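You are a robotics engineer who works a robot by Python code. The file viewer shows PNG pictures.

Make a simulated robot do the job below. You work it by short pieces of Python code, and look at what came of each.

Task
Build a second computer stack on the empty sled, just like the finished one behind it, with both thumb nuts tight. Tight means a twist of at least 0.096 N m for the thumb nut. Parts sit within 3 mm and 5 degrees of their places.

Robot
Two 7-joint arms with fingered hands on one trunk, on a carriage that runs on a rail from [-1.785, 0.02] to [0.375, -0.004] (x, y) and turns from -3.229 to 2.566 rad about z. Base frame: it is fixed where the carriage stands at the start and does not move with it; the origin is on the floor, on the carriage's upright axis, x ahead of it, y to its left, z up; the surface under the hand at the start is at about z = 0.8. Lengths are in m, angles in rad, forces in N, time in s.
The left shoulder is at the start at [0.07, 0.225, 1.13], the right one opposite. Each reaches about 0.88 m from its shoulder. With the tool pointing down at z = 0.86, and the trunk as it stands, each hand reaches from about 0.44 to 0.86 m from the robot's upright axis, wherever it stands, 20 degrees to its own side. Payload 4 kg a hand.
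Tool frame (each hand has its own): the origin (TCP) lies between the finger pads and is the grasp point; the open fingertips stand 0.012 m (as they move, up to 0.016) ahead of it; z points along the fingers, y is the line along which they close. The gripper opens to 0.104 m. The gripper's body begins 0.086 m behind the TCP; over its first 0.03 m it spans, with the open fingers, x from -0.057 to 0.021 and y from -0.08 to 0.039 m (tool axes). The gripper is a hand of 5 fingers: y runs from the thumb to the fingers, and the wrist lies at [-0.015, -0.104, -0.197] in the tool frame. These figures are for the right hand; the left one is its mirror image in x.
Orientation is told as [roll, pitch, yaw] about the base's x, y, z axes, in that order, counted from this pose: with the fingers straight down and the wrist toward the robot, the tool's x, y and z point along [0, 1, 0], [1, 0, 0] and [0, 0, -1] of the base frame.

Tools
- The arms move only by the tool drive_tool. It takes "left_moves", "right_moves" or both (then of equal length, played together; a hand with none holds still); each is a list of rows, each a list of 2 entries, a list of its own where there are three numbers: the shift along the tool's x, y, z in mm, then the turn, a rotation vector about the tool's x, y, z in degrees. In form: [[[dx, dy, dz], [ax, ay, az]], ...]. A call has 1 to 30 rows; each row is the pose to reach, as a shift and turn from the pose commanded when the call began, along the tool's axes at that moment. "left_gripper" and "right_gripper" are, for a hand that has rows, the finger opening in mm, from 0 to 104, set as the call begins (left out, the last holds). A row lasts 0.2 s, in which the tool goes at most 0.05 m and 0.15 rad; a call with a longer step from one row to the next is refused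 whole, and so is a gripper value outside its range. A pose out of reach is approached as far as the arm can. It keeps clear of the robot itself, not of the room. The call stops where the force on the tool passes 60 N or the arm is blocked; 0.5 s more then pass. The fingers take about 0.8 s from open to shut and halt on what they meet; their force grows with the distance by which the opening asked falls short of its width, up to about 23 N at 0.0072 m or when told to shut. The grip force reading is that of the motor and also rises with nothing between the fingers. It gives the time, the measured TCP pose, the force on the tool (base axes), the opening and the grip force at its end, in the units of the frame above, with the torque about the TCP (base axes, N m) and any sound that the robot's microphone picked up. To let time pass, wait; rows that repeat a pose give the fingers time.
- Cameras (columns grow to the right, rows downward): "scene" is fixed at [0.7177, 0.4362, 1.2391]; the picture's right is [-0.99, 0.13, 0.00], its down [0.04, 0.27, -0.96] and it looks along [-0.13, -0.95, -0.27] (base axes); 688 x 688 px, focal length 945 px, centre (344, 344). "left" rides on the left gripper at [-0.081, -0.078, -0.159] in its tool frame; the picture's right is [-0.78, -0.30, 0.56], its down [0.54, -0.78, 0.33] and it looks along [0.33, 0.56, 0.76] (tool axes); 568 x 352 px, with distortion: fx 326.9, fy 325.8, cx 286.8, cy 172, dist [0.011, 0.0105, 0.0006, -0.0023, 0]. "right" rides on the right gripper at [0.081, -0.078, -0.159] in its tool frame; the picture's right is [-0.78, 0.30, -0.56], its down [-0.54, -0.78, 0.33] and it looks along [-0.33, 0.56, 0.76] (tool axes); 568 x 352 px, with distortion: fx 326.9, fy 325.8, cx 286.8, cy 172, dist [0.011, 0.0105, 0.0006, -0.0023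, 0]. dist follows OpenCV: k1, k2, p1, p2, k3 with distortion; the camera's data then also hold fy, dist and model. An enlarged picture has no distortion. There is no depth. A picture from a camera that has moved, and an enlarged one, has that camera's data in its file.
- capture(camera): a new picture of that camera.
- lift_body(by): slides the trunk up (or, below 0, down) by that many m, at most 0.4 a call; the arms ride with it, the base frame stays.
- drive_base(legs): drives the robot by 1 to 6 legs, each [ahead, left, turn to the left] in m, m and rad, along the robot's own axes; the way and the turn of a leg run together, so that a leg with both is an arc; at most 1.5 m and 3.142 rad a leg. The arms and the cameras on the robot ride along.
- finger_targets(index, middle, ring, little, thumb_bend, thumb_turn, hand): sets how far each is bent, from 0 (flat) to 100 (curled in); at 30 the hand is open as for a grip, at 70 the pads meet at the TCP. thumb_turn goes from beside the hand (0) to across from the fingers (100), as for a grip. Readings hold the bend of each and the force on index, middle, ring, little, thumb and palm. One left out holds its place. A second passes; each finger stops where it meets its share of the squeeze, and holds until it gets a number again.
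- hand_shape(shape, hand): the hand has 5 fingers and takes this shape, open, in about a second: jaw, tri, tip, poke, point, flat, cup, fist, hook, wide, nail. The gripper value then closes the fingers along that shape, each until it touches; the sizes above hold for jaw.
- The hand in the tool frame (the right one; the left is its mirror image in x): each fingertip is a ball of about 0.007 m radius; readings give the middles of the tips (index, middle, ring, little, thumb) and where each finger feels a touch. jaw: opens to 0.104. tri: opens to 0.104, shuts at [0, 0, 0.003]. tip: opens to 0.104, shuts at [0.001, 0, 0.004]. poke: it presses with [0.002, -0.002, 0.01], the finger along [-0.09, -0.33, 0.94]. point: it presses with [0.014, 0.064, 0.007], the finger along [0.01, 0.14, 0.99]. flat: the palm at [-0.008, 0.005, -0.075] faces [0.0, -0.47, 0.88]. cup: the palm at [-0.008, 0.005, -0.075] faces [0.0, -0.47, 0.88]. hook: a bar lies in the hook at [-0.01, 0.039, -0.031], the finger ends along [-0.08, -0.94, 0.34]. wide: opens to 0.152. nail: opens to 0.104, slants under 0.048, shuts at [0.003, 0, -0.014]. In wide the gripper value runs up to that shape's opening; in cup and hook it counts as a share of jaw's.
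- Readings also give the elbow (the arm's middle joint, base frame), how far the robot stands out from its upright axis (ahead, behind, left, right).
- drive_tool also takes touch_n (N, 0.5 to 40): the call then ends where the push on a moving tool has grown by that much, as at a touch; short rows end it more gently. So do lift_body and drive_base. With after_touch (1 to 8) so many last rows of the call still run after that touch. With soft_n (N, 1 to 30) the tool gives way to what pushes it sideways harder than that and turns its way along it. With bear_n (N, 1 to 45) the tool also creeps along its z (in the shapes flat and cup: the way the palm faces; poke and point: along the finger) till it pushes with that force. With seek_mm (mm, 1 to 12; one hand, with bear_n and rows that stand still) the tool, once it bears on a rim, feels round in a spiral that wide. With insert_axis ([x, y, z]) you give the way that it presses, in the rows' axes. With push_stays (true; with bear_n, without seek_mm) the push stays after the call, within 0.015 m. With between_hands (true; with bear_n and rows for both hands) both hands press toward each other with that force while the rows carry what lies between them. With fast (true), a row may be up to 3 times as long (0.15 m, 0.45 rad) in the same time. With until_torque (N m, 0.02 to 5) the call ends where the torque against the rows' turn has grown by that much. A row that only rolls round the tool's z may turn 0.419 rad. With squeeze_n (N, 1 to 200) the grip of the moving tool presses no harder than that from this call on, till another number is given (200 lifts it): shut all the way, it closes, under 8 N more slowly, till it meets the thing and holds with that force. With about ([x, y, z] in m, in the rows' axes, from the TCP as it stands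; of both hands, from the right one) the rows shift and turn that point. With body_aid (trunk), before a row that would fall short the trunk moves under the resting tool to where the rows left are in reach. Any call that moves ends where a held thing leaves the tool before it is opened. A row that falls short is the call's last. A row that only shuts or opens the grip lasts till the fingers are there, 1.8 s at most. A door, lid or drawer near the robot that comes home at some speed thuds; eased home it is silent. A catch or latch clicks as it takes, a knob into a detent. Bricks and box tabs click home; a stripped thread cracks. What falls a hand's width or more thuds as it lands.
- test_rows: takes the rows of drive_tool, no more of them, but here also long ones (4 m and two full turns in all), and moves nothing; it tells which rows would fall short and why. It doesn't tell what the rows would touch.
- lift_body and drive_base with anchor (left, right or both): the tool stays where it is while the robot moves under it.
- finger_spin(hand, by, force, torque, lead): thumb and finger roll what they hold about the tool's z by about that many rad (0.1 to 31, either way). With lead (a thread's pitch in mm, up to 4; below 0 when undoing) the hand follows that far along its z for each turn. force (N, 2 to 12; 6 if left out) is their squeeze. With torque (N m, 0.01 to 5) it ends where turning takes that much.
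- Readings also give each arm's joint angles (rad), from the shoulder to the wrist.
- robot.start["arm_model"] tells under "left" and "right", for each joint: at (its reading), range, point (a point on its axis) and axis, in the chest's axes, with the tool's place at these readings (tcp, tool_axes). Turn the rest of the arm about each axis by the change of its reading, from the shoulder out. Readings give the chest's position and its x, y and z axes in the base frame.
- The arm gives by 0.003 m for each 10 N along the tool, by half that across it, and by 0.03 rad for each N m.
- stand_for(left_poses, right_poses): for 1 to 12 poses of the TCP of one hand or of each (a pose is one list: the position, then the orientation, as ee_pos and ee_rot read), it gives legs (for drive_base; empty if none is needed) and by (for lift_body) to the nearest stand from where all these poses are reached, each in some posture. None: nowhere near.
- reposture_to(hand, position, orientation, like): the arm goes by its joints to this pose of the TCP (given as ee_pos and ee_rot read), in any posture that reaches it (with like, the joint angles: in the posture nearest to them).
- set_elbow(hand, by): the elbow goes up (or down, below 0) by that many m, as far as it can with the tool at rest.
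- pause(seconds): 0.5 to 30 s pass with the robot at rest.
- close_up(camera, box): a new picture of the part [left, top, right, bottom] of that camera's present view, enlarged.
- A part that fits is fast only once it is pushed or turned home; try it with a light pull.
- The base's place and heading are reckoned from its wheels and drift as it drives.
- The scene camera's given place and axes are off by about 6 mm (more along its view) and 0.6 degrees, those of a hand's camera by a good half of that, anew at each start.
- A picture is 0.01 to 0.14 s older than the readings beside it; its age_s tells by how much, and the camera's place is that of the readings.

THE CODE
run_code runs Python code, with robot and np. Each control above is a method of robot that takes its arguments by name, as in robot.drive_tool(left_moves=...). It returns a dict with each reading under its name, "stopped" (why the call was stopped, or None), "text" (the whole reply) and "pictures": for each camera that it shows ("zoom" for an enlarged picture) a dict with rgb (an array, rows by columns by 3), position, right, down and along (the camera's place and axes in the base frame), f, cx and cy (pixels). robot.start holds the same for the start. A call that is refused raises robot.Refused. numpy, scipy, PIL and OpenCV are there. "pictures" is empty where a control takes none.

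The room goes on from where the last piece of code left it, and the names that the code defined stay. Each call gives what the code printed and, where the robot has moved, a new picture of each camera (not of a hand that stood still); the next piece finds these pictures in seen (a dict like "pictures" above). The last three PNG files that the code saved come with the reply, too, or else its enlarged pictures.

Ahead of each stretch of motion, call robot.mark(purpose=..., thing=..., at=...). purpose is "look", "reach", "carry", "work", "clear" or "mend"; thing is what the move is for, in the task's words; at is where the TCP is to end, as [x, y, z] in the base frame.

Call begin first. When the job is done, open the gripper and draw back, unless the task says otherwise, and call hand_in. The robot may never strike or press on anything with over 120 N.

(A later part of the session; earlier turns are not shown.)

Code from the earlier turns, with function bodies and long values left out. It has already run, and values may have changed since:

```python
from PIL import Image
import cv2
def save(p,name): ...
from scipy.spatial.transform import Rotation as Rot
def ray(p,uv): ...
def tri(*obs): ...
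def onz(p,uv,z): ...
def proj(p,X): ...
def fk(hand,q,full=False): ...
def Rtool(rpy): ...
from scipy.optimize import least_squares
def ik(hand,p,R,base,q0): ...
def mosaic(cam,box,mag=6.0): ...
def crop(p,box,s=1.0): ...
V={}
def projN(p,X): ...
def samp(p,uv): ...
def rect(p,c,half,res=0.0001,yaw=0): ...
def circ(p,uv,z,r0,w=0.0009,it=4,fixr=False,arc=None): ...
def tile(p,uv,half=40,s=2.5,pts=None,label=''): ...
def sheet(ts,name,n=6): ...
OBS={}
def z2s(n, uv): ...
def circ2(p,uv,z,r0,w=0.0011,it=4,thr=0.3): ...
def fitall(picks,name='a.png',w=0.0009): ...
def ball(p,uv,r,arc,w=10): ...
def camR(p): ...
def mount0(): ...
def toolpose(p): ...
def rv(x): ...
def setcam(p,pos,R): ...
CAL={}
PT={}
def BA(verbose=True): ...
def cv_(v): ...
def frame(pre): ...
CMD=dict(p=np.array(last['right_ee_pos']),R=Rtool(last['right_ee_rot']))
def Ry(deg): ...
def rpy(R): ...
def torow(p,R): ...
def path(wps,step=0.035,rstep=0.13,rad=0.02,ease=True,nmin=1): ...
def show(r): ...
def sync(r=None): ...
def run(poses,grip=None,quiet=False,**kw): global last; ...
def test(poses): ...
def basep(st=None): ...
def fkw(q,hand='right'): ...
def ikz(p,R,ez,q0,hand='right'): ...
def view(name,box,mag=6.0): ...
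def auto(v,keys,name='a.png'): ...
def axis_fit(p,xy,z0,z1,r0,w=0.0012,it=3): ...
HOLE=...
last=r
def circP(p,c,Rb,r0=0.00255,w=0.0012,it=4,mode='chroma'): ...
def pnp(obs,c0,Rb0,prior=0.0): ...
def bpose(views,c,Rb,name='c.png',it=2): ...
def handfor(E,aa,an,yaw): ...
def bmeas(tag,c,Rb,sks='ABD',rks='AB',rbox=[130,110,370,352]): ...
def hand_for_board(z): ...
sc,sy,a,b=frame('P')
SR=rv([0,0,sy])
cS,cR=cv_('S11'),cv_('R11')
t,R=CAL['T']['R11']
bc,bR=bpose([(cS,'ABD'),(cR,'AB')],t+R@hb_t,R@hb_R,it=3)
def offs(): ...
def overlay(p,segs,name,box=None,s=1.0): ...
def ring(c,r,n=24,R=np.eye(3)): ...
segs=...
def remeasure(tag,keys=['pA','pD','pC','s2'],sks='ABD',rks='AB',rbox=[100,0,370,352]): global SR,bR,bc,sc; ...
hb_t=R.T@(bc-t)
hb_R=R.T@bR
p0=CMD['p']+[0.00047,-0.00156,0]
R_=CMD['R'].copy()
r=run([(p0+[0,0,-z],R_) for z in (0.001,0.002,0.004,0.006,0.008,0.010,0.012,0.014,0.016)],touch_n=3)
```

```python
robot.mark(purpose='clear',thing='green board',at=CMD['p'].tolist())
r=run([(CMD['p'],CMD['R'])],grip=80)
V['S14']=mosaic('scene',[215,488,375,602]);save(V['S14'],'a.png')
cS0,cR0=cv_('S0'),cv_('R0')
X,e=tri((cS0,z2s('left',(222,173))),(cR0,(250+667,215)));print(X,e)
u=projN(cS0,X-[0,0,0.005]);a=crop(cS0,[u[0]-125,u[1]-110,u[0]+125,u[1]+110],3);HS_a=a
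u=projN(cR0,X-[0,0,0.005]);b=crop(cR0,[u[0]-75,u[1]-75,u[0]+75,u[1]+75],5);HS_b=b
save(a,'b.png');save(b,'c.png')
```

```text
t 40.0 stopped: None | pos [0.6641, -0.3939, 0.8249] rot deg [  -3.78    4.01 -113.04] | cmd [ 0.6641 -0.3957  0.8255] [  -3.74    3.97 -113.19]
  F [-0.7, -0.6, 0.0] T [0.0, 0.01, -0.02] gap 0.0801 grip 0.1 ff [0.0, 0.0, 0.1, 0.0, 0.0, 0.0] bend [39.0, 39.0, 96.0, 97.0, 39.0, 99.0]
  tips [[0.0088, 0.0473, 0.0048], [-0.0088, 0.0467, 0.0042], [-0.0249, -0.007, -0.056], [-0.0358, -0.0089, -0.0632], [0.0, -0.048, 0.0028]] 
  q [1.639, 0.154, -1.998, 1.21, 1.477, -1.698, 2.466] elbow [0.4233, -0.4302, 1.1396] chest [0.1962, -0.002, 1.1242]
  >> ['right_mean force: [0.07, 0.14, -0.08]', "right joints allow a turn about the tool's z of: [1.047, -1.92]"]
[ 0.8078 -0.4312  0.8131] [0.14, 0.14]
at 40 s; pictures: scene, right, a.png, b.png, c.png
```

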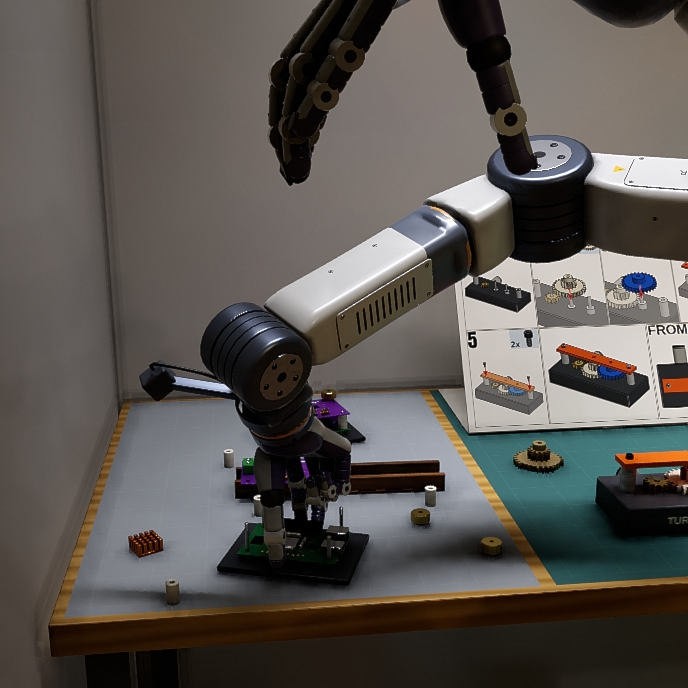

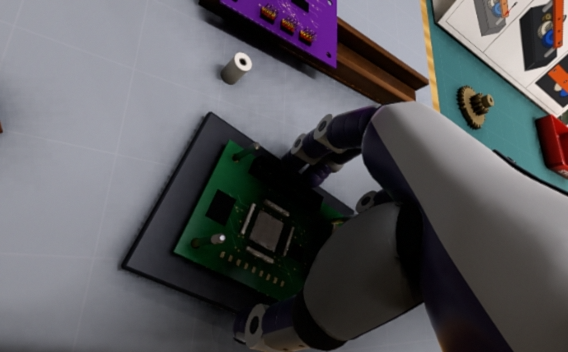

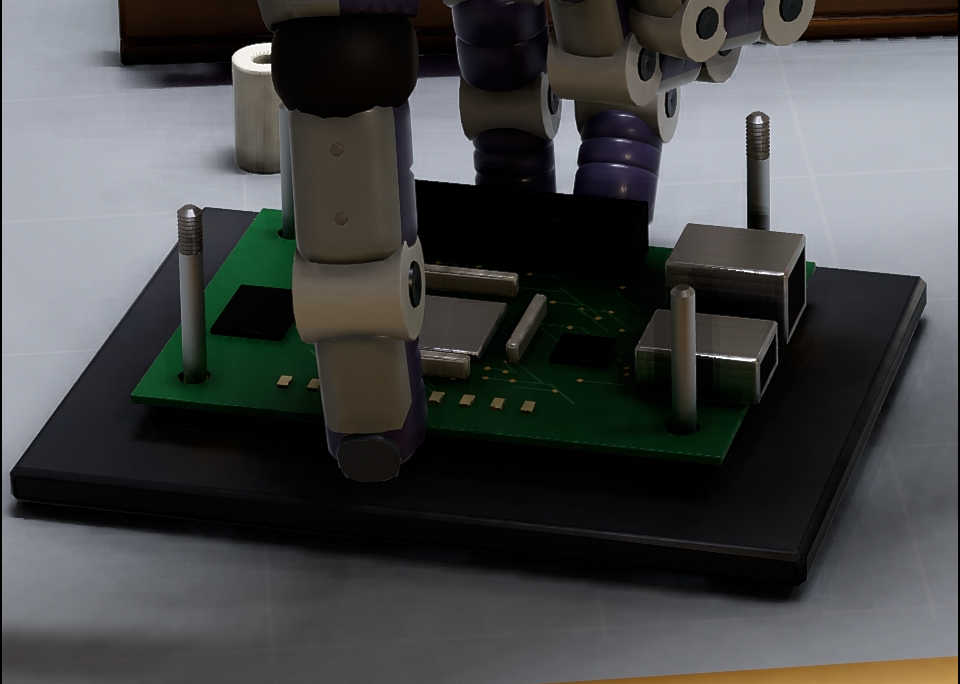

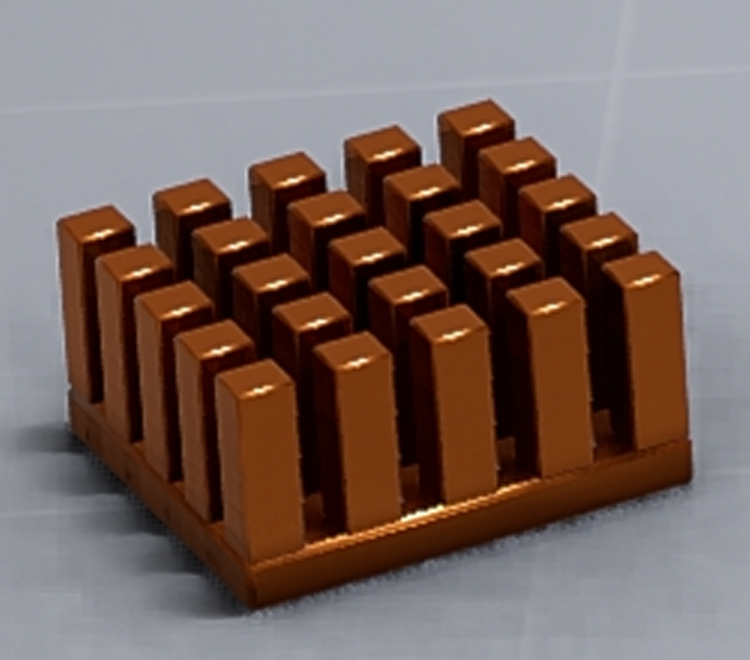

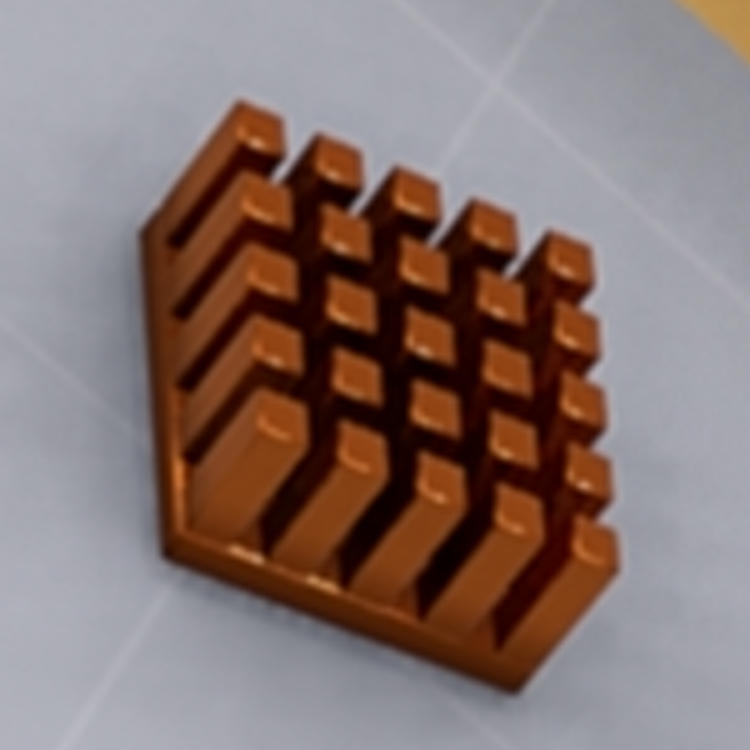

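```python
H=[tri((HS_a,a_),(HS_b,b_)) for a_,b_ in (((254,375),(260,127)),((95,220),(570,257)),((476,114),(596,548)),((642,266),(283,417)))]
for h in H: print(h)
for k,h in zip('ABCD',H): PT['H'+k]=h[0]
hc,hy,a,b=frame('H');print(hc,np.degrees(hy),a,b)
print('base corners',tri((HS_a,(692,482)),(HS_b,(165,555))),onz(HS_a,(252,610),0.8007),onz(HS_a,(692,482),0.8007))
g0,gy0,_,_=frame('g')
def rect2(p,c,half,res,yaw,name):
    im=rect(p,c,half,res,yaw);im=np.ascontiguousarray(np.clip(255*(im/255.)**0.75,0,255).astype(np.uint8));n=im.shape[0]//2
    for k in range(-int(half*1000),int(half*1000)+1):
        x=int(round(n+k/1000/res));L=12 if k%5==0 else 5
        cv2.line(im,(x,0),(x,L),(255,0,0),1);cv2.line(im,(0,x),(L,x),(255,0,0),1)
    cv2.drawMarker(im,(n,n),(255,0,0),cv2.MARKER_CROSS,20,1)
    Image.fromarray(im).save(name)
G=rv([0,0,gy0])
rect2(cv_('R3'),g0+G@[0.006,0.003,0.003],0.02,0.00005,gy0,'a.png')
rect2(cv_('R1'),g0+G@[0.006,0.003,0.003],0.02,0.00005,gy0,'b.png')
u=projN(cS0,g0+G@[0.006,0.003,0.003]);FR_s=crop(cS0,[u[0]-120,u[1]-70,u[0]+120,u[1]+70],4);save(FR_s,'c.png')
```

```text
(array([ 0.813 , -0.4171,  0.8129]), [0.08, 0.08])
(array([ 0.8232, -0.4371,  0.8128]), [0.08, 0.08])
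(array([ 0.8032, -0.4476,  0.8126]), [0.15, 0.15])
(array([ 0.7929, -0.4273,  0.8129]), [0.01, 0.01])
[ 0.8081 -0.4323  0.8128] 27.156995990506324 0.02252849787524403 0.022572222236270433
base corners (array([ 0.791 , -0.4266,  0.8002]), [0.19, 0.19]) [ 0.8136 -0.4139  0.8007] [ 0.7908 -0.4254  0.8007]
at 40 s; pictures: a.png, b.png, c.png
```

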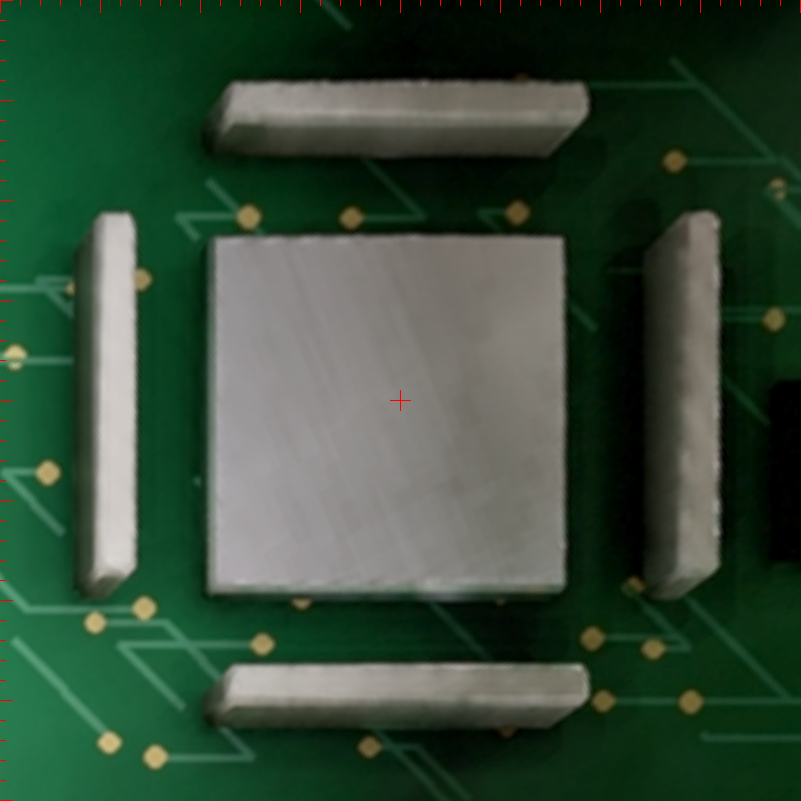

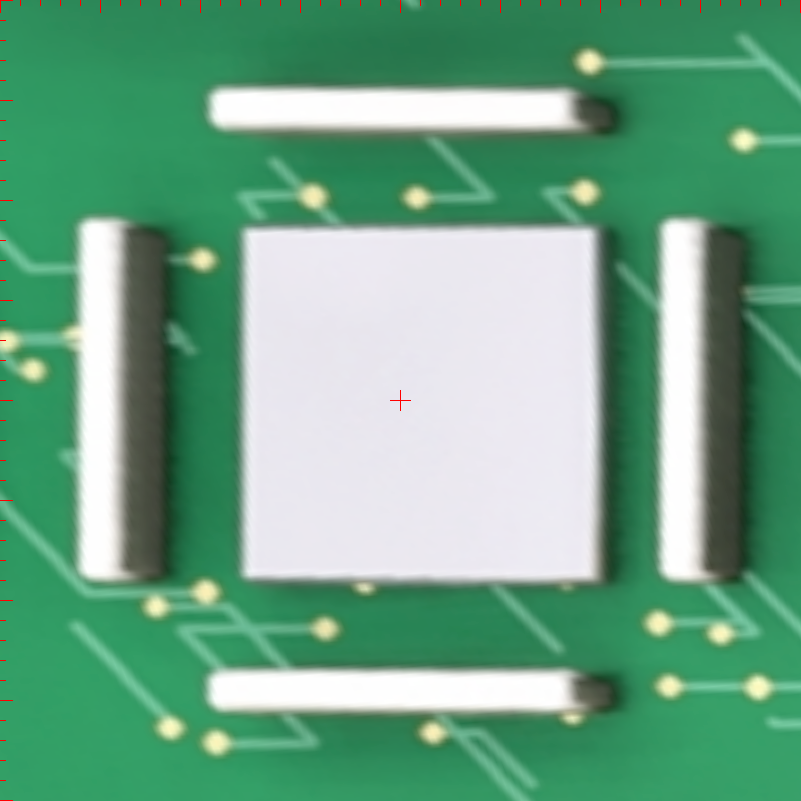

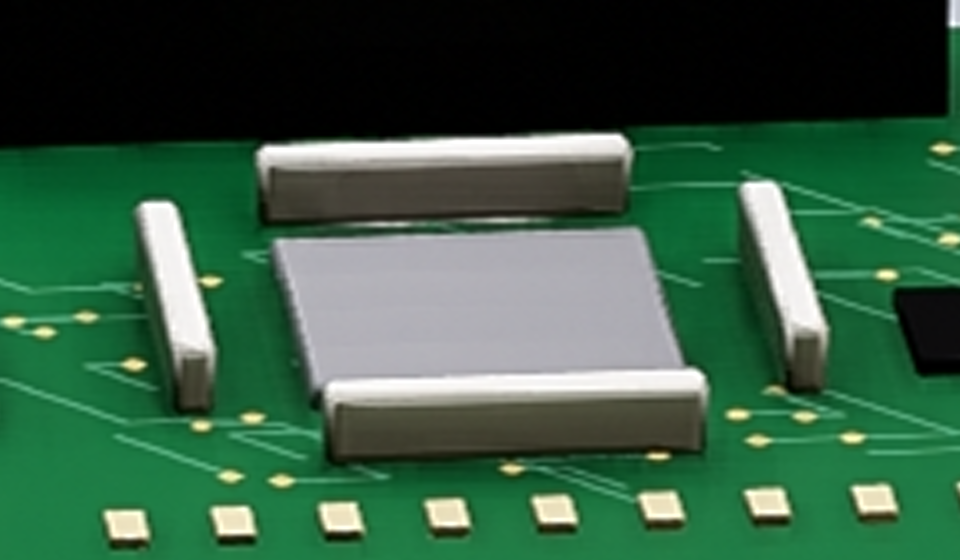

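```python
for uv in ((1100,258),(840,0),(1100,228),(890,0)): print(onz(cR0,uv,0.8005))
V['S15']=mosaic('scene',[125,290,325,450],4.0);c=cv_('S15')
t,R=toolpose(dict(V['R13'],st=last))
segs=[np.array([t+R@np.array([x,-0.085,-0.165]) for x in np.arange(0.06,0.121,0.005)]),np.array([t+R@np.array([0.08,-0.085,z]) for z in np.arange(-0.19,-0.139,0.005)])]
overlay(c,segs,'a.png');print(projN(c,t+R@CAL['M'][0]),projN(c,t+R@np.array([0.10,-0.085,-0.165])))
save(crop(V['R0'],[800,0,1400,400],1.5),'b.png')
```

```text
[ 0.8697 -0.4915  0.8005]
[ 0.8827 -0.376   0.8005]
[ 0.8825 -0.4867  0.8005]
[ 0.9009 -0.3885  0.8005]
[197.9738 442.2682] [ 74.6921 387.0007]
at 40 s; pictures: a.png, b.png
```

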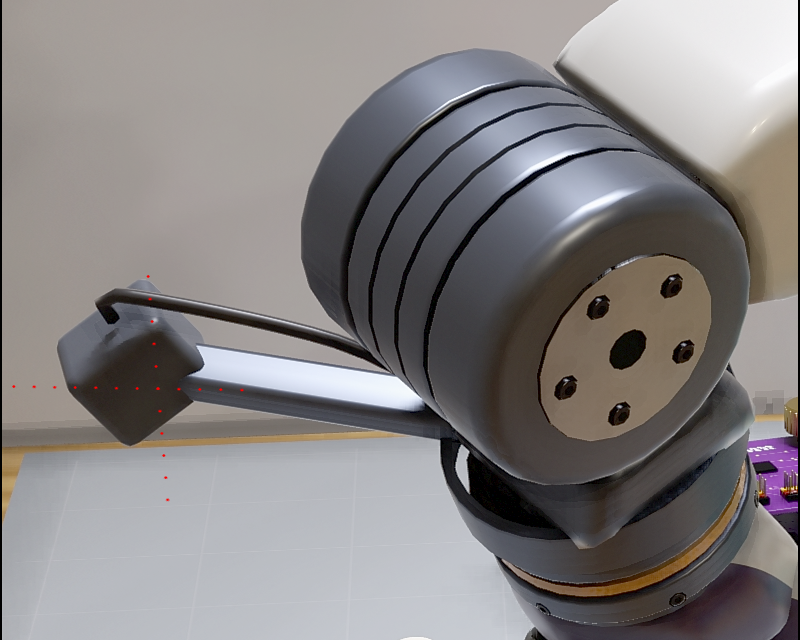

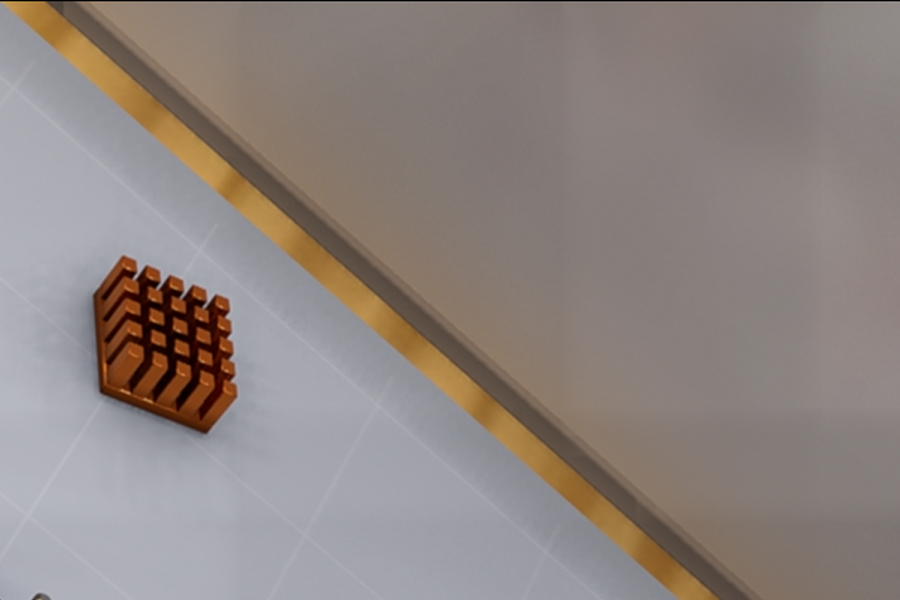

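```python
CMD['p']=CMD['p']+[-0.0005,0.0022,-0.0007]
Rh=Ry(np.degrees(hy)-90)
hp=np.array([hc[0],hc[1],0.8140])
p0=CMD['p'].copy()
robot.mark(purpose='clear',thing='green board',at=[0.70,-0.403,0.878])
ps1=path([(np.r_[p0[:2],0.872],CMD['R']),(np.array([0.70,-0.403,0.878]),Ry(-98))],step=0.025,rad=0.015)
test(ps1+[(hp+[0,0,0.04],Rh),(hp,Rh)])
r=run(ps1,quiet=True)
robot.mark(purpose='reach',thing='heat sink',at=hp.tolist())
r=run(path([(hp+[0,0,0.05],Rh),(hp+[0,0,0.0015],Rh)],step=0.02,rad=0.025),grip=42)
V['S16']=mosaic('scene',[90,480,205,595]);save(V['S16'],'a.png')
view('R16',[200,150,370,310],4.0);save(V['R16'],'b.png')
```

```text
every row is in reach
right fingertips at the last pose, as now bent (base frame): [[0.838, -0.47, 0.809], [0.822, -0.478, 0.809], [0.783, -0.437, 0.869], [0.772, -0.441, 0.876], [0.786, -0.389, 0.81]]
t 44.4 stopped: None | pos [0.8086, -0.4307, 0.8151] rot deg [ -0.11   0.06 -62.8 ] | cmd [ 0.8081 -0.4323  0.8155] [  0.     0.   -62.84]
  F [0.1, -0.1, 0.9] T [-0.01, -0.03, 0.02] gap 0.0411 grip 0.1 ff [0.1, 0.1, 0.1, 0.0, 0.0, 0.0] bend [54.0, 54.0, 95.0, 96.0, 54.0, 100.0]
  tips [[0.0095, 0.0286, 0.0036], [-0.0093, 0.0286, 0.0038], [-0.0252, -0.0067, -0.0551], [-0.0366, -0.0083, -0.0622], [-0.0002, -0.0291, 0.003]] 
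  q [1.569, 0.005, -2.066, 0.792, 1.241, -1.134, 1.573] elbow [0.447, -0.3885, 1.1167] chest [0.1961, -0.0027, 1.1246]
  >> ["right joints allow a turn about the tool's z of: [0.349, -1.745]"]
at 44 s; pictures: scene, right, a.png, b.png
```

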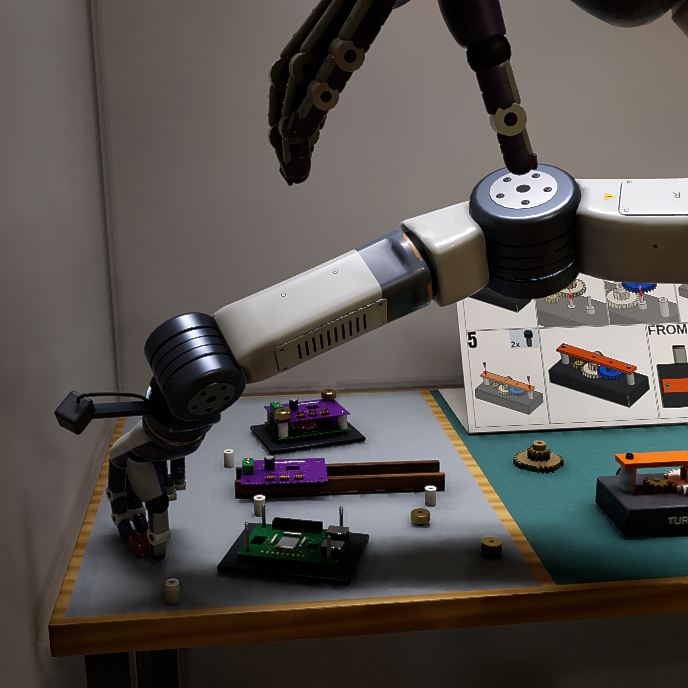

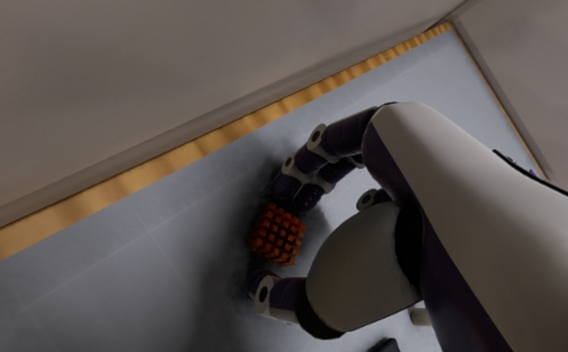

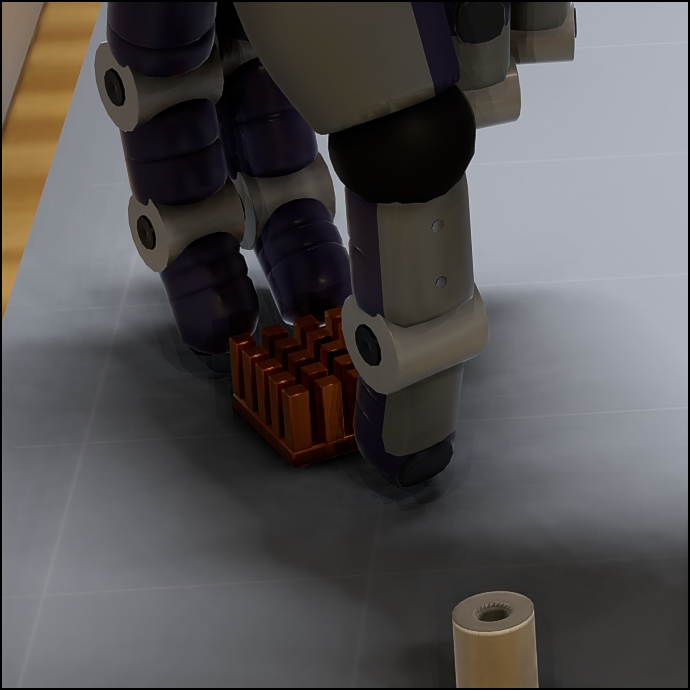

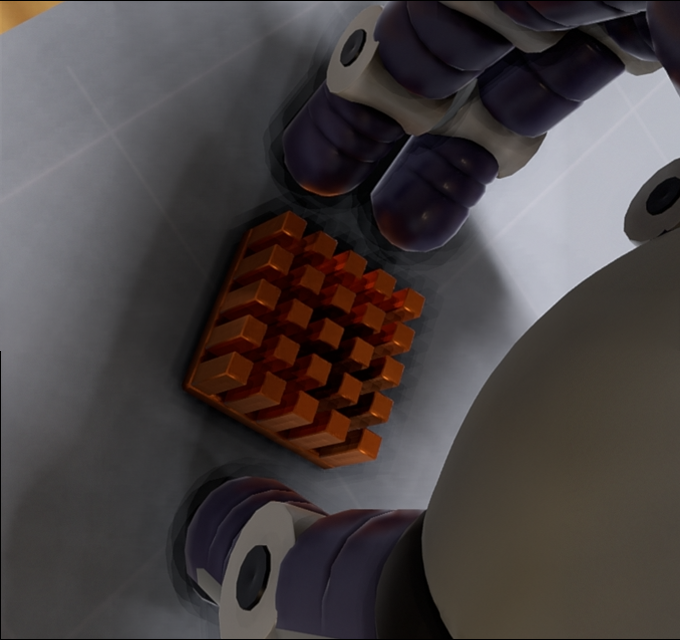

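```python
HSM={k:np.array([sx,sy_,0])*0.01127 for k,(sx,sy_) in dict(A=(1,1),B=(1,-1),C=(-1,-1),D=(-1,1)).items()}
cR=cv_('R16');t,R=toolpose(V['R16'])
pk=dict(A=(236,368),B=(290,225),C=(413,302),D=(369,444))
P4=np.array([onz(cR,pk[k],hc[2]) for k in 'ABCD']);print(P4.mean(0)-hc,np.linalg.norm(P4-np.roll(P4,1,0),axis=1))
print('in tool',R.T@(P4.mean(0)-t))
cS=cv_('S16')
segs=[ring(t+R@np.array(last['right_fingertips'][i]),rr,24,camR(cS)) for i,rr in((0,0.0073),(1,0.0073),(4,0.0083))]
overlay(cS,segs,'a.png',[130,250,500,530],2.5)
```

```text
[0.0004 0.0007 0.    ] [0.0229 0.0225 0.023  0.0225]
in tool [-0.0003  0.001   0.0024]
at 44 s; pictures: a.png
```

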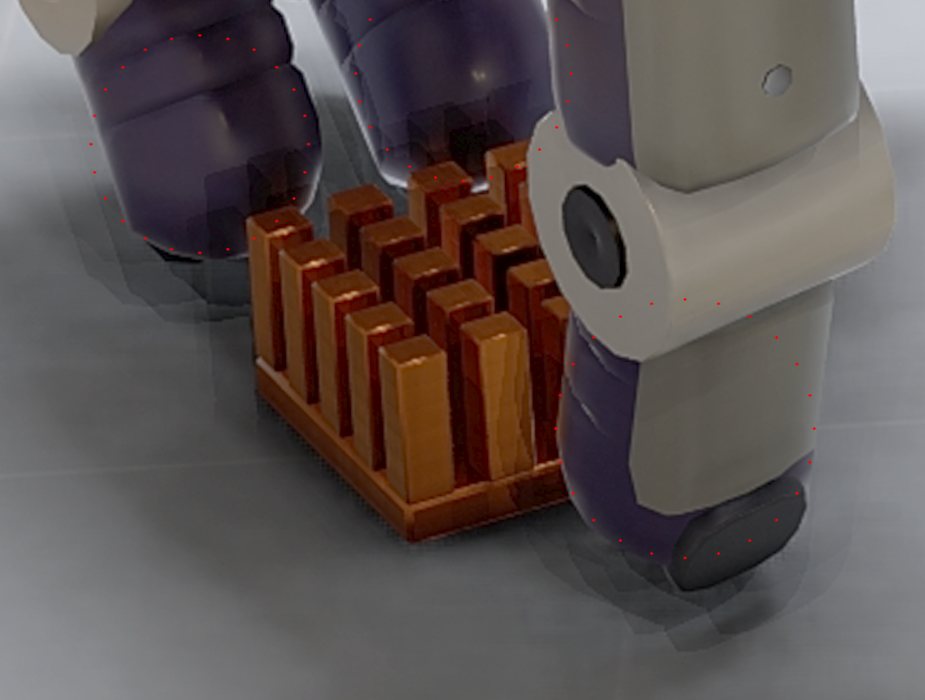

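```python
q=(CMD['p']+CMD['R']@np.array([-0.0003,0.001,0.0023]),CMD['R'])
r=run([q],quiet=True)
r=run([q]*4,grip=19,squeeze_n=5)
view('R17',[200,150,370,310],4.0);save(V['R17'],'b.png')
```

```text
t 46.7 stopped: None | pos [0.81, -0.4339, 0.8125] rot deg [ -0.11   0.06 -62.91] | cmd [ 0.8082 -0.4333  0.8132] [  0.     0.   -62.84]
  F [0.4, -0.8, 0.0] T [0.01, -0.02, -0.01] gap 0.0221 grip 5.1 ff [2.7, 2.3, 0.1, 0.1, 4.9, 0.0] bend [61.0, 62.0, 99.0, 100.0, 61.0, 100.0]
  tips [[0.0089, 0.0184, 0.004], [-0.009, 0.0176, 0.0045], [-0.0254, -0.007, -0.0618], [-0.0362, -0.0075, -0.0672], [0.0, -0.0203, 0.0033]] 
  q [1.562, 0.002, -2.066, 0.78, 1.239, -1.131, 1.566] elbow [0.4485, -0.3871, 1.1118] chest [0.1961, -0.0029, 1.1246]
  >> ['right_mean force: [0.01, -0.04, -0.08]', 'right_touch: [[0.0087, 0.0116, 0.004], [-0.0091, 0.0123, 0.0037], -, -, [-0.0001, -0.014, 0.0041]]', "right joints allow a turn about the tool's z of: [0.349, -1.571]"]
at 47 s; pictures: scene, right, b.png
```

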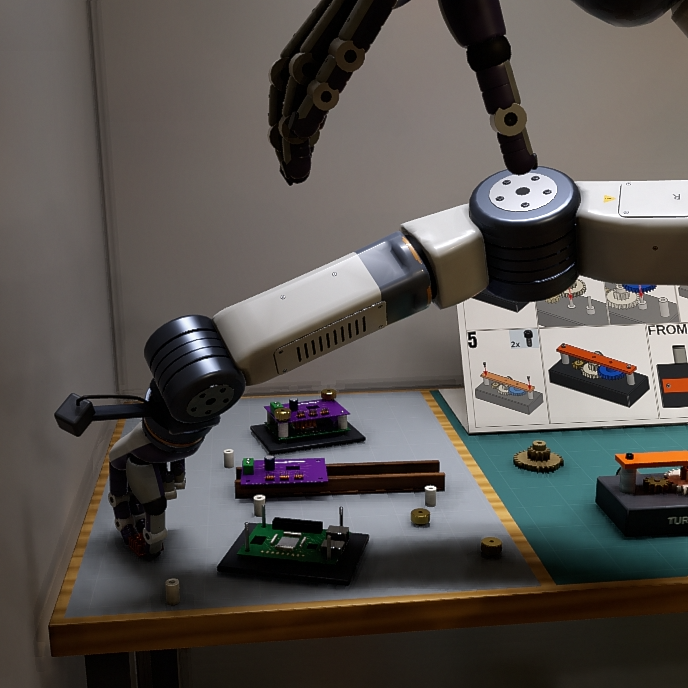

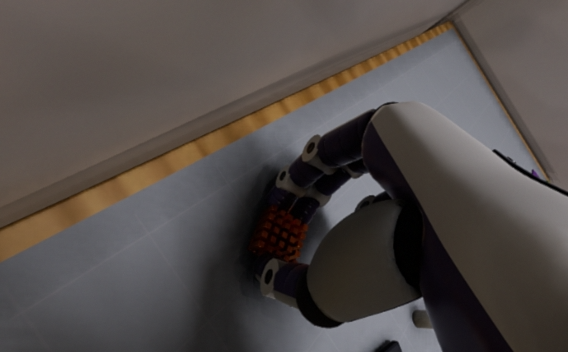

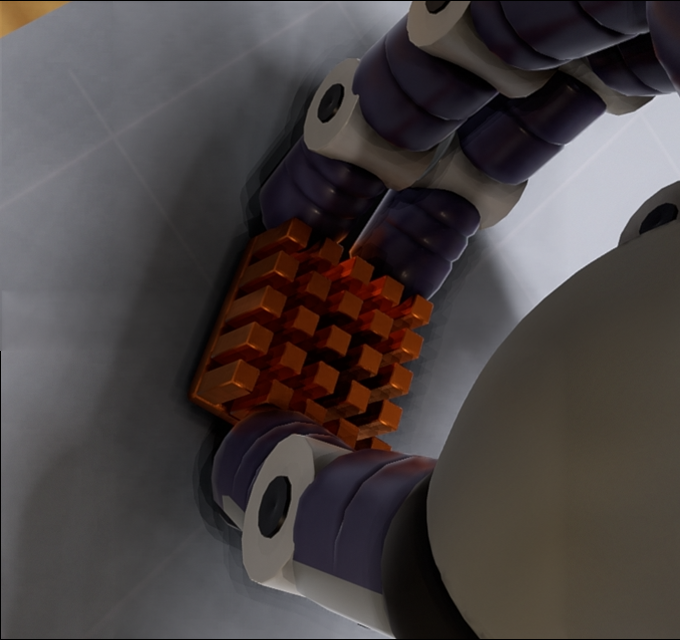

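```python
hs_t=np.array([-0.0001,-0.001,0.0])  # top centre in the tool
Rp=Ry(np.degrees(sy))
fc=np.r_[sc[:2],0]+SR@np.array([0.006,0.003,0])
tg=np.r_[fc[:2],0.8345]-Rp@hs_t
p0=CMD['p'].copy();R_=CMD['R'].copy()
pre=[(p0+[0,0,z],R_) for z in (0.003,0.009)]
sv=dict(CMD);CMD['p']=pre[-1][0]
ps=path([(np.r_[p0[:2]+[-0.006,0],0.868],R_),(np.r_[tg[:2],0.870],Rp),(tg,Rp)],step=0.018,rad=0.015)
CMD.update(sv);ps=pre+ps;print(len(ps));test(ps+[(tg-[0,0,0.006],Rp)])
robot.mark(purpose='carry',thing='heat sink',at=(tg-[0,0,0.006]).tolist())
r=run(ps)
V['S18']=mosaic('scene',[230,478,345,593]);save(V['S18'],'a.png')
view('R18',[140,90,400,352],4.0);save(V['R18'],'b.png')
```

```text
17
every row is in reach
right fingertips at the last pose, as now bent (base frame): [[0.69, -0.394, 0.824], [0.684, -0.411, 0.824], [0.655, -0.417, 0.889], [0.651, -0.428, 0.895], [0.651, -0.389, 0.825]]
t 50.6 stopped: None | pos [0.6711, -0.3958, 0.8333] rot deg [  0.06   0.29 -19.54] | cmd [ 0.6697 -0.3959  0.8345] [  0.     0.   -20.05]
  F [-0.5, 1.2, 0.4] T [0.0, 0.0, 0.02] gap 0.0202 grip 4.9 ff [2.6, 2.1, 0.1, 0.0, 4.7, 0.0] bend [62.0, 62.0, 100.0, 100.0, 62.0, 100.0]
  tips [[0.0088, 0.0167, 0.0039], [-0.009, 0.0176, 0.0045], [-0.0251, -0.0067, -0.0647], [-0.037, -0.0063, -0.0693], [0.0, -0.0203, 0.0033]] 
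  q [1.758, 0.55, -2.114, 1.74, 0.955, -0.836, 1.36] elbow [0.3184, -0.5224, 1.1711] chest [0.1952, -0.0016, 1.1266]
  >> ['right_touch: [[0.0081, 0.0119, 0.004], [-0.0089, 0.0124, 0.0042], -, -, [0.0001, -0.0134, 0.0034]]', "right joints allow a turn about the tool's z of: [2.618, -0.524]"]
at 51 s; pictures: scene, right, a.png, b.png
```

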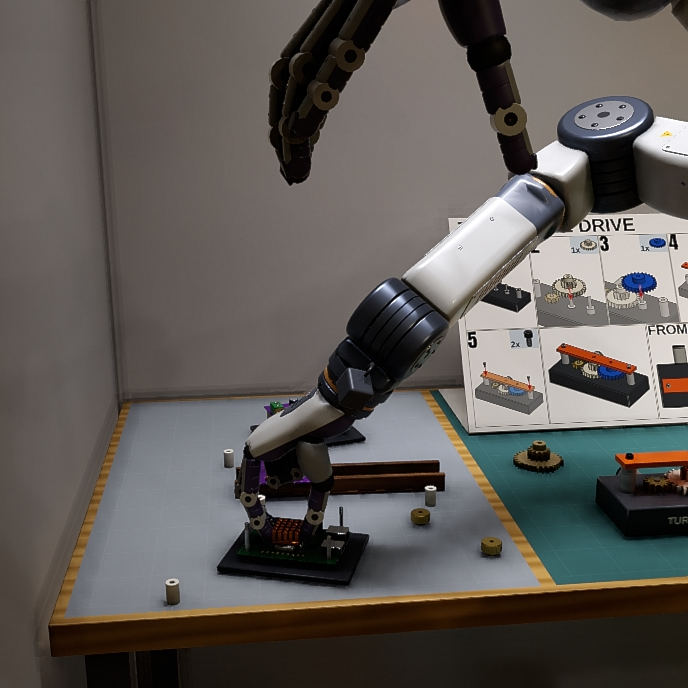

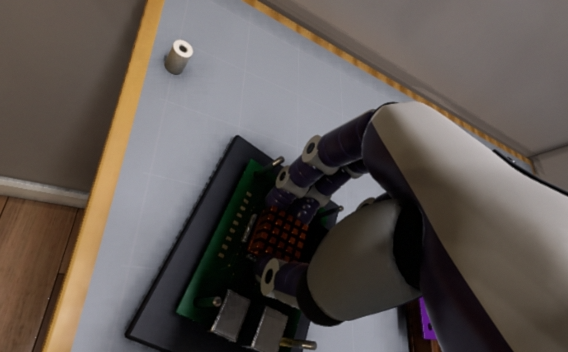

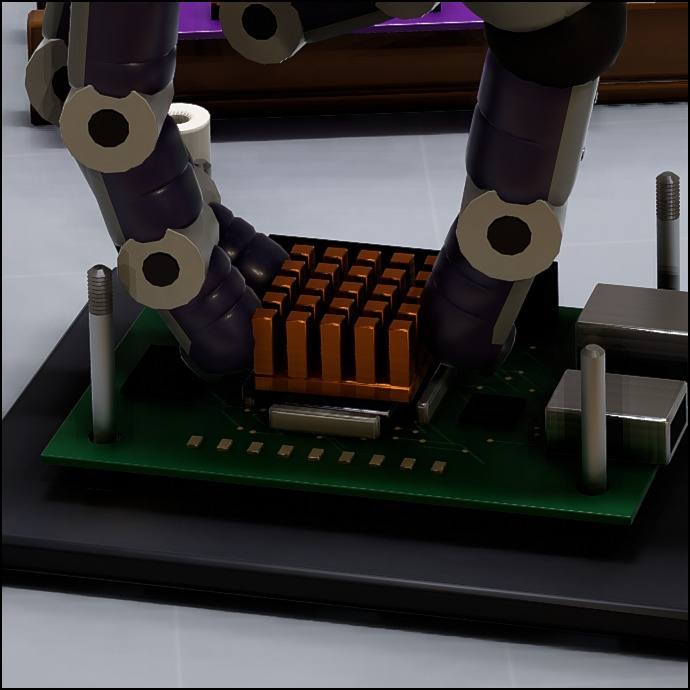

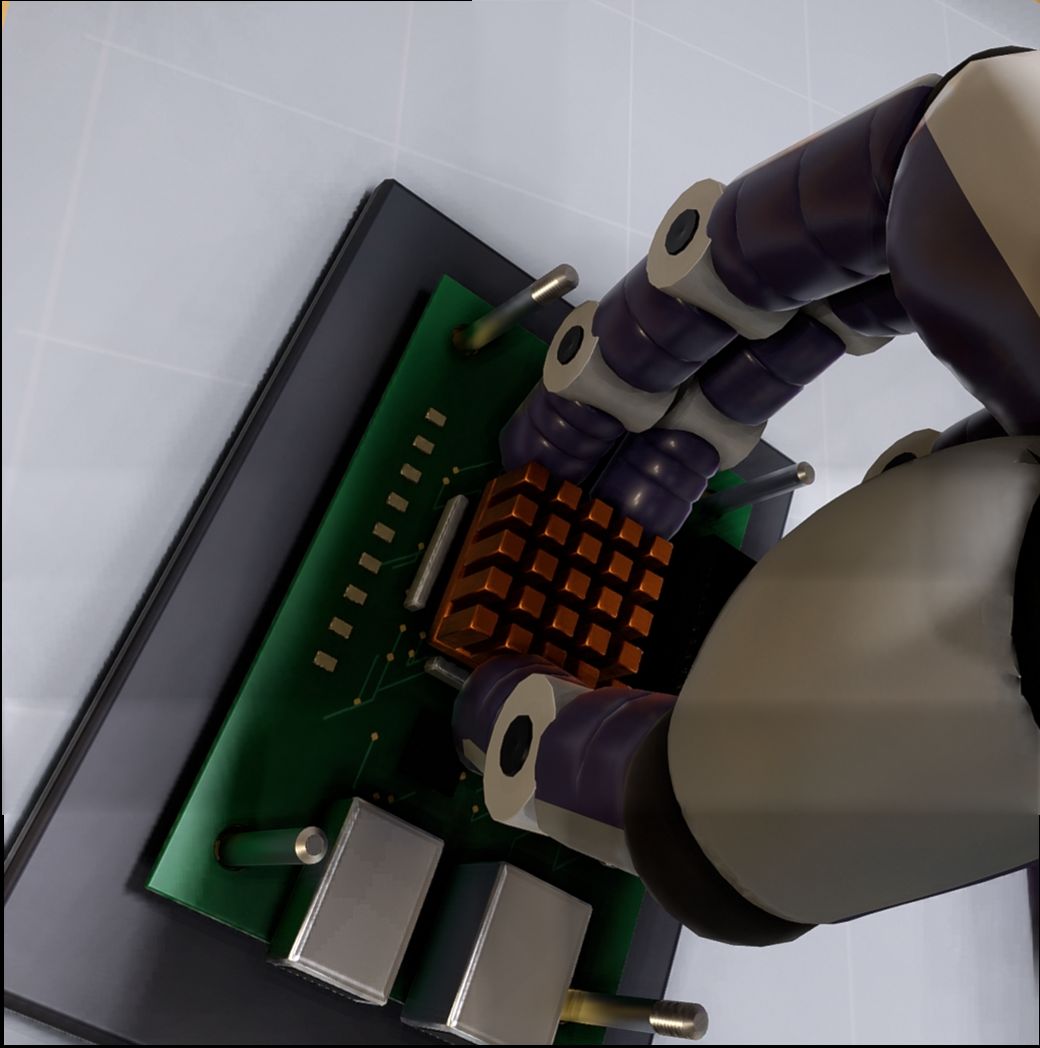

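```python
def blob(p,X,rad=0.0019,key=lambda I:I[...,0]+I[...,1]*0.3-I[...,2]*0.3,it=3):
    X=np.array(X,float);g=np.linspace(-rad,rad,41)
    for _ in range(it):
        P=X+g[None,:,None]*np.array([1.,0,0])+g[:,None,None]*np.array([0,1.,0])
        A=key(samp(p,projN(p,P)));m=(g[None]**2+g[:,None]**2)<=rad**2
        lo,hi=np.percentile(A[m],15),np.percentile(A[m],90);w=np.clip((A-lo)/(hi-lo+1e-6)*2-0.5,0,1)*m
        X=(P*w[...,None]).sum((0,1))/w.sum()
    return projN(p,X)
red=lambda I:I[...,0]
PADM=[]
for i in range(9):
    X=g0+G@np.array([0.0258-0.005*i,0.0255,0.0003])
    Xp,e=tri(*[(cv_(v),blob(cv_(v),X,0.0024,red)) for v in('R1','R3','S0')]);PADM.append(G.T@(Xp-g0))
PADM=np.array(PADM);print(PADM*1000)
# pose of this view from the post tips and spacer 1
view('R18w',[140,20,400,352],4.0)
off=(90-20)*4
for k,uv in dict(A=(569,273),B=(807,472),D=(314,845)).items(): OBS['R18w','P'+k]=np.array([uv[0],uv[1]+off],float)
auto('R18w',['s1'],'c.png');BA(False);print(CAL['T']['R18w'][0]);sc,sy,a,b=frame('P');SR=rv([0,0,sy])
cS,cR=cv_('S18'),cv_('R18w')
obs=[]
for m in PADM:
    X=np.r_[sc[:2],0.8147]+SR@m
    obs+=[(c,m,blob(c,X,0.0024,red)) for c in(cS,cR)]
def fit4(obs,c0,yaw0):
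    def f(x):
        return np.concatenate([(projN(p,x[:3]+rv([0,0,x[3]])@m)-uv)*((c0-p['position'])@p['along'])/p['f']*1000 for p,m,uv in obs])
    s=least_squares(f,np.r_[c0,yaw0],x_scale=0.001,loss='soft_l1',f_scale=0.15);return s.x[:3],s.x[3],np.sqrt(np.mean(s.fun**2))
gbc,gby,e=fit4(obs,np.r_[sc[:2],0.8147],sy);print('board',gbc,np.degrees(gby),e,'sled',sc,np.degrees(sy))
HA=crop(cS,[235,225,465,455],4);HB=crop(cR,[395,440+off,695,720+off],3);save(HA,'a.png');save(HB,'b.png')
```

```text
[[ 25.1001  25.5376   0.8313]
 [ 20.1151  25.5343   0.8313]
 [ 15.1042  25.528    0.8278]
 [ 10.1084  25.5257   0.835 ]
 [  5.0949  25.527    0.8389]
 [  0.0913  25.5443   0.8467]
 [ -4.9086  25.5543   0.8489]
 [ -9.9114  25.5446   0.8317]
 [-14.9066  25.5525   0.8361]]
s1 [ 1.1063 -0.3871  0.    ] 6.11
[ 0.6703 -0.3955  0.8335]
board [ 0.6629 -0.3961  0.8153] -20.14770234768146 0.040541869195516694 sled [ 0.6626 -0.3963  0.8419] -20.102183565051092
at 51 s; pictures: c.png, a.png, b.png
```

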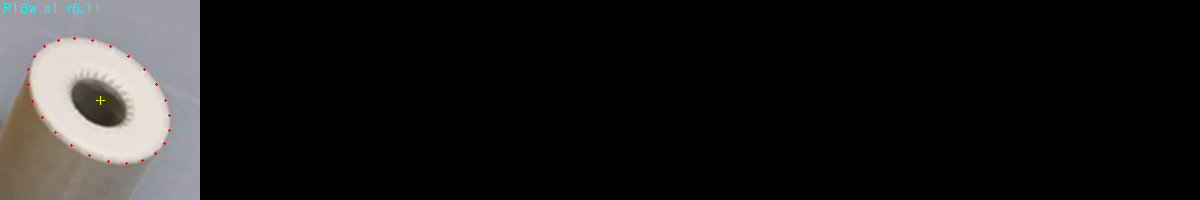

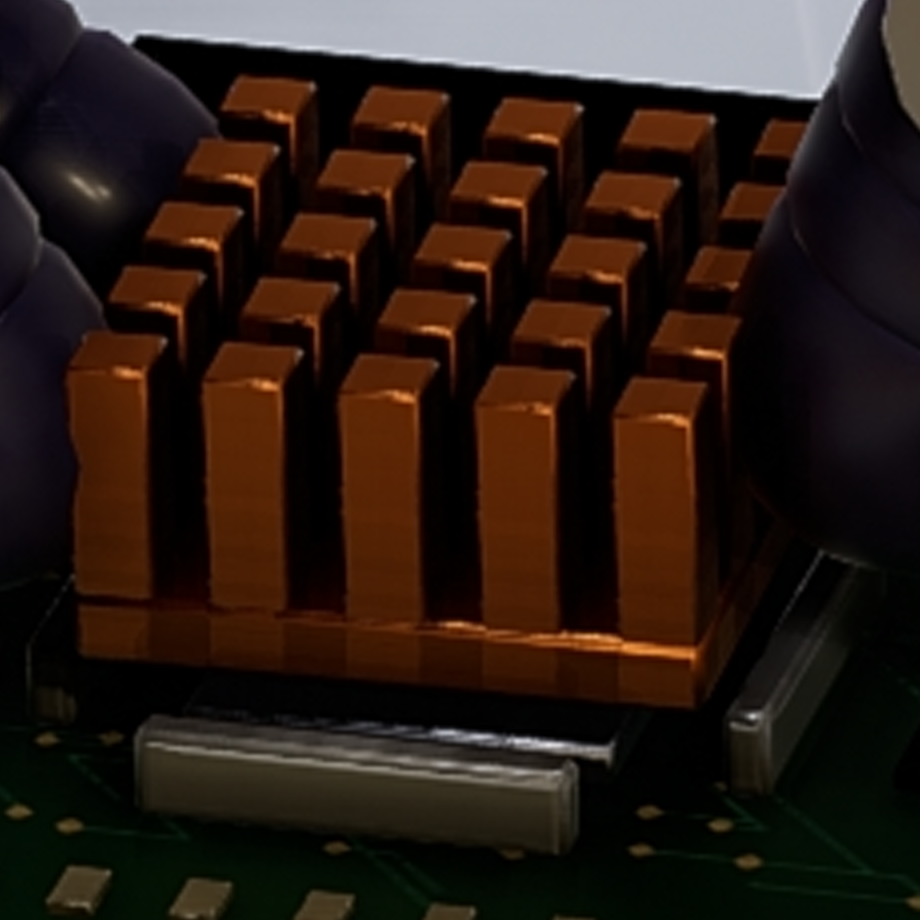

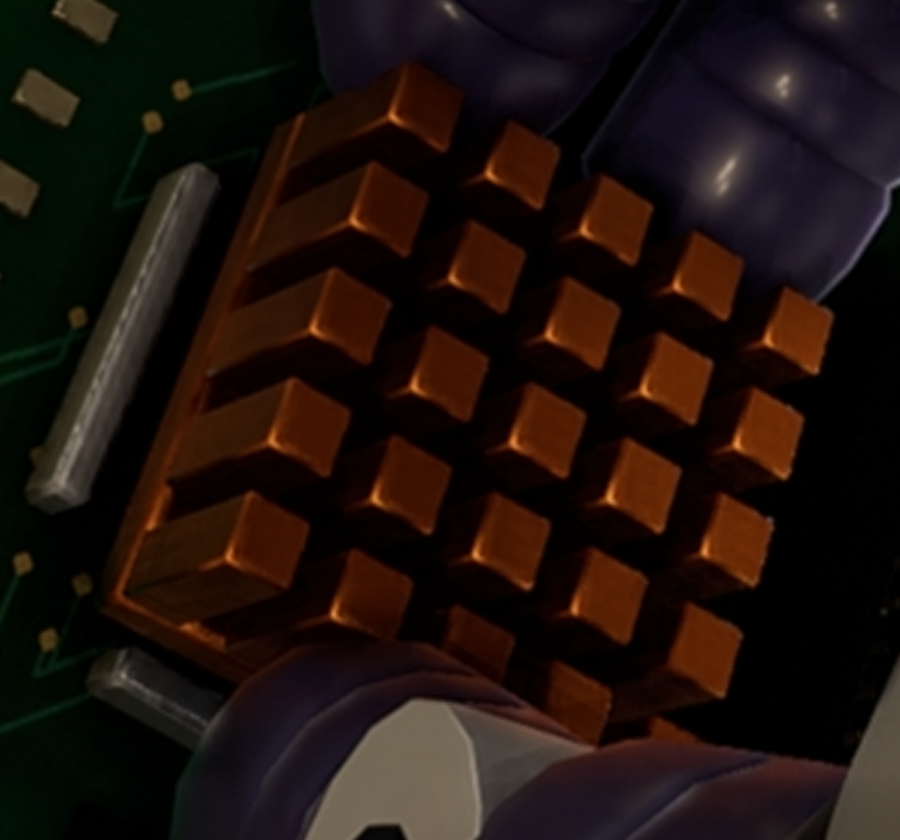

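```python
pS={(2,2):(119,350),(1,2):(253,361),(0,2):(390,374),(-1,2):(526,386),(-2,2):(662,397),(2,-2):(270,94),(1,-2):(402,104),(0,-2):(535,116),(-1,-2):(668,128)}
pR={(2,2):(427,107),(1,2):(391,211),(0,2):(351,321),(-1,2):(311,433),(-2,2):(269,547),(2,-2):(798,333),(1,-2):(768,437),(0,-2):(738,543),(-1,-2):(707,652)}
GB=rv([0,0,gby]);fc=gbc+GB@np.array([0.006,0.003,0])
for pitch in (0.0056,0.00565):
    obs=[(HA,np.array([i,j,0])*pitch,np.array(u,float)) for (i,j),u in pS.items()]+[(HB,np.array([i,j,0])*pitch,np.array(u,float)) for (i,j),u in pR.items()]
    hc2,hR2,e=pnp(obs,np.r_[fc[:2],0.834],GB)
    print(hc2,np.degrees(Rot.from_matrix(GB.T@hR2).as_euler('xyz')),np.sqrt(np.mean(e**2)))
    bot=hc2+hR2@[0,0,-0.0122];print('bottom centre - frame (board axes, mm)',GB.T@(bot-fc)*1000)
def box(c,R,hx,hy,n=8):
    cs=np.array([[hx,hy,0],[hx,-hy,0],[-hx,-hy,0],[-hx,hy,0],[hx,hy,0]]);return np.vstack([c+np.linspace(cs[i],cs[i+1],n)@R.T for i in range(4)])
segs=[box(bot,hR2,0.013,0.013,12),box(fc+GB@[0,0.01455,0.004],GB,0.009,0.001,4),box(fc+GB@[-0.01455,0,0.004],GB,0.001,0.009,4),box(fc+GB@[0.01455,0,0.004],GB,0.001,0.009,4)]
overlay(HA,segs,'a.png');overlay(HB,segs,'b.png')
```

```text
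[ 0.6689 -0.3955  0.834 ] [-1.2645  0.3349  0.9785] 0.09582055597505382
bottom centre - frame (board axes, mm) [-0.6553 -0.5714  6.4928]
[ 0.6689 -0.3955  0.834 ] [-0.9172  0.4957  1.0344] 0.11115423139896537
bottom centre - frame (board axes, mm) [-0.6872 -0.5358  6.467 ]
at 51 s; pictures: a.png, b.png
```

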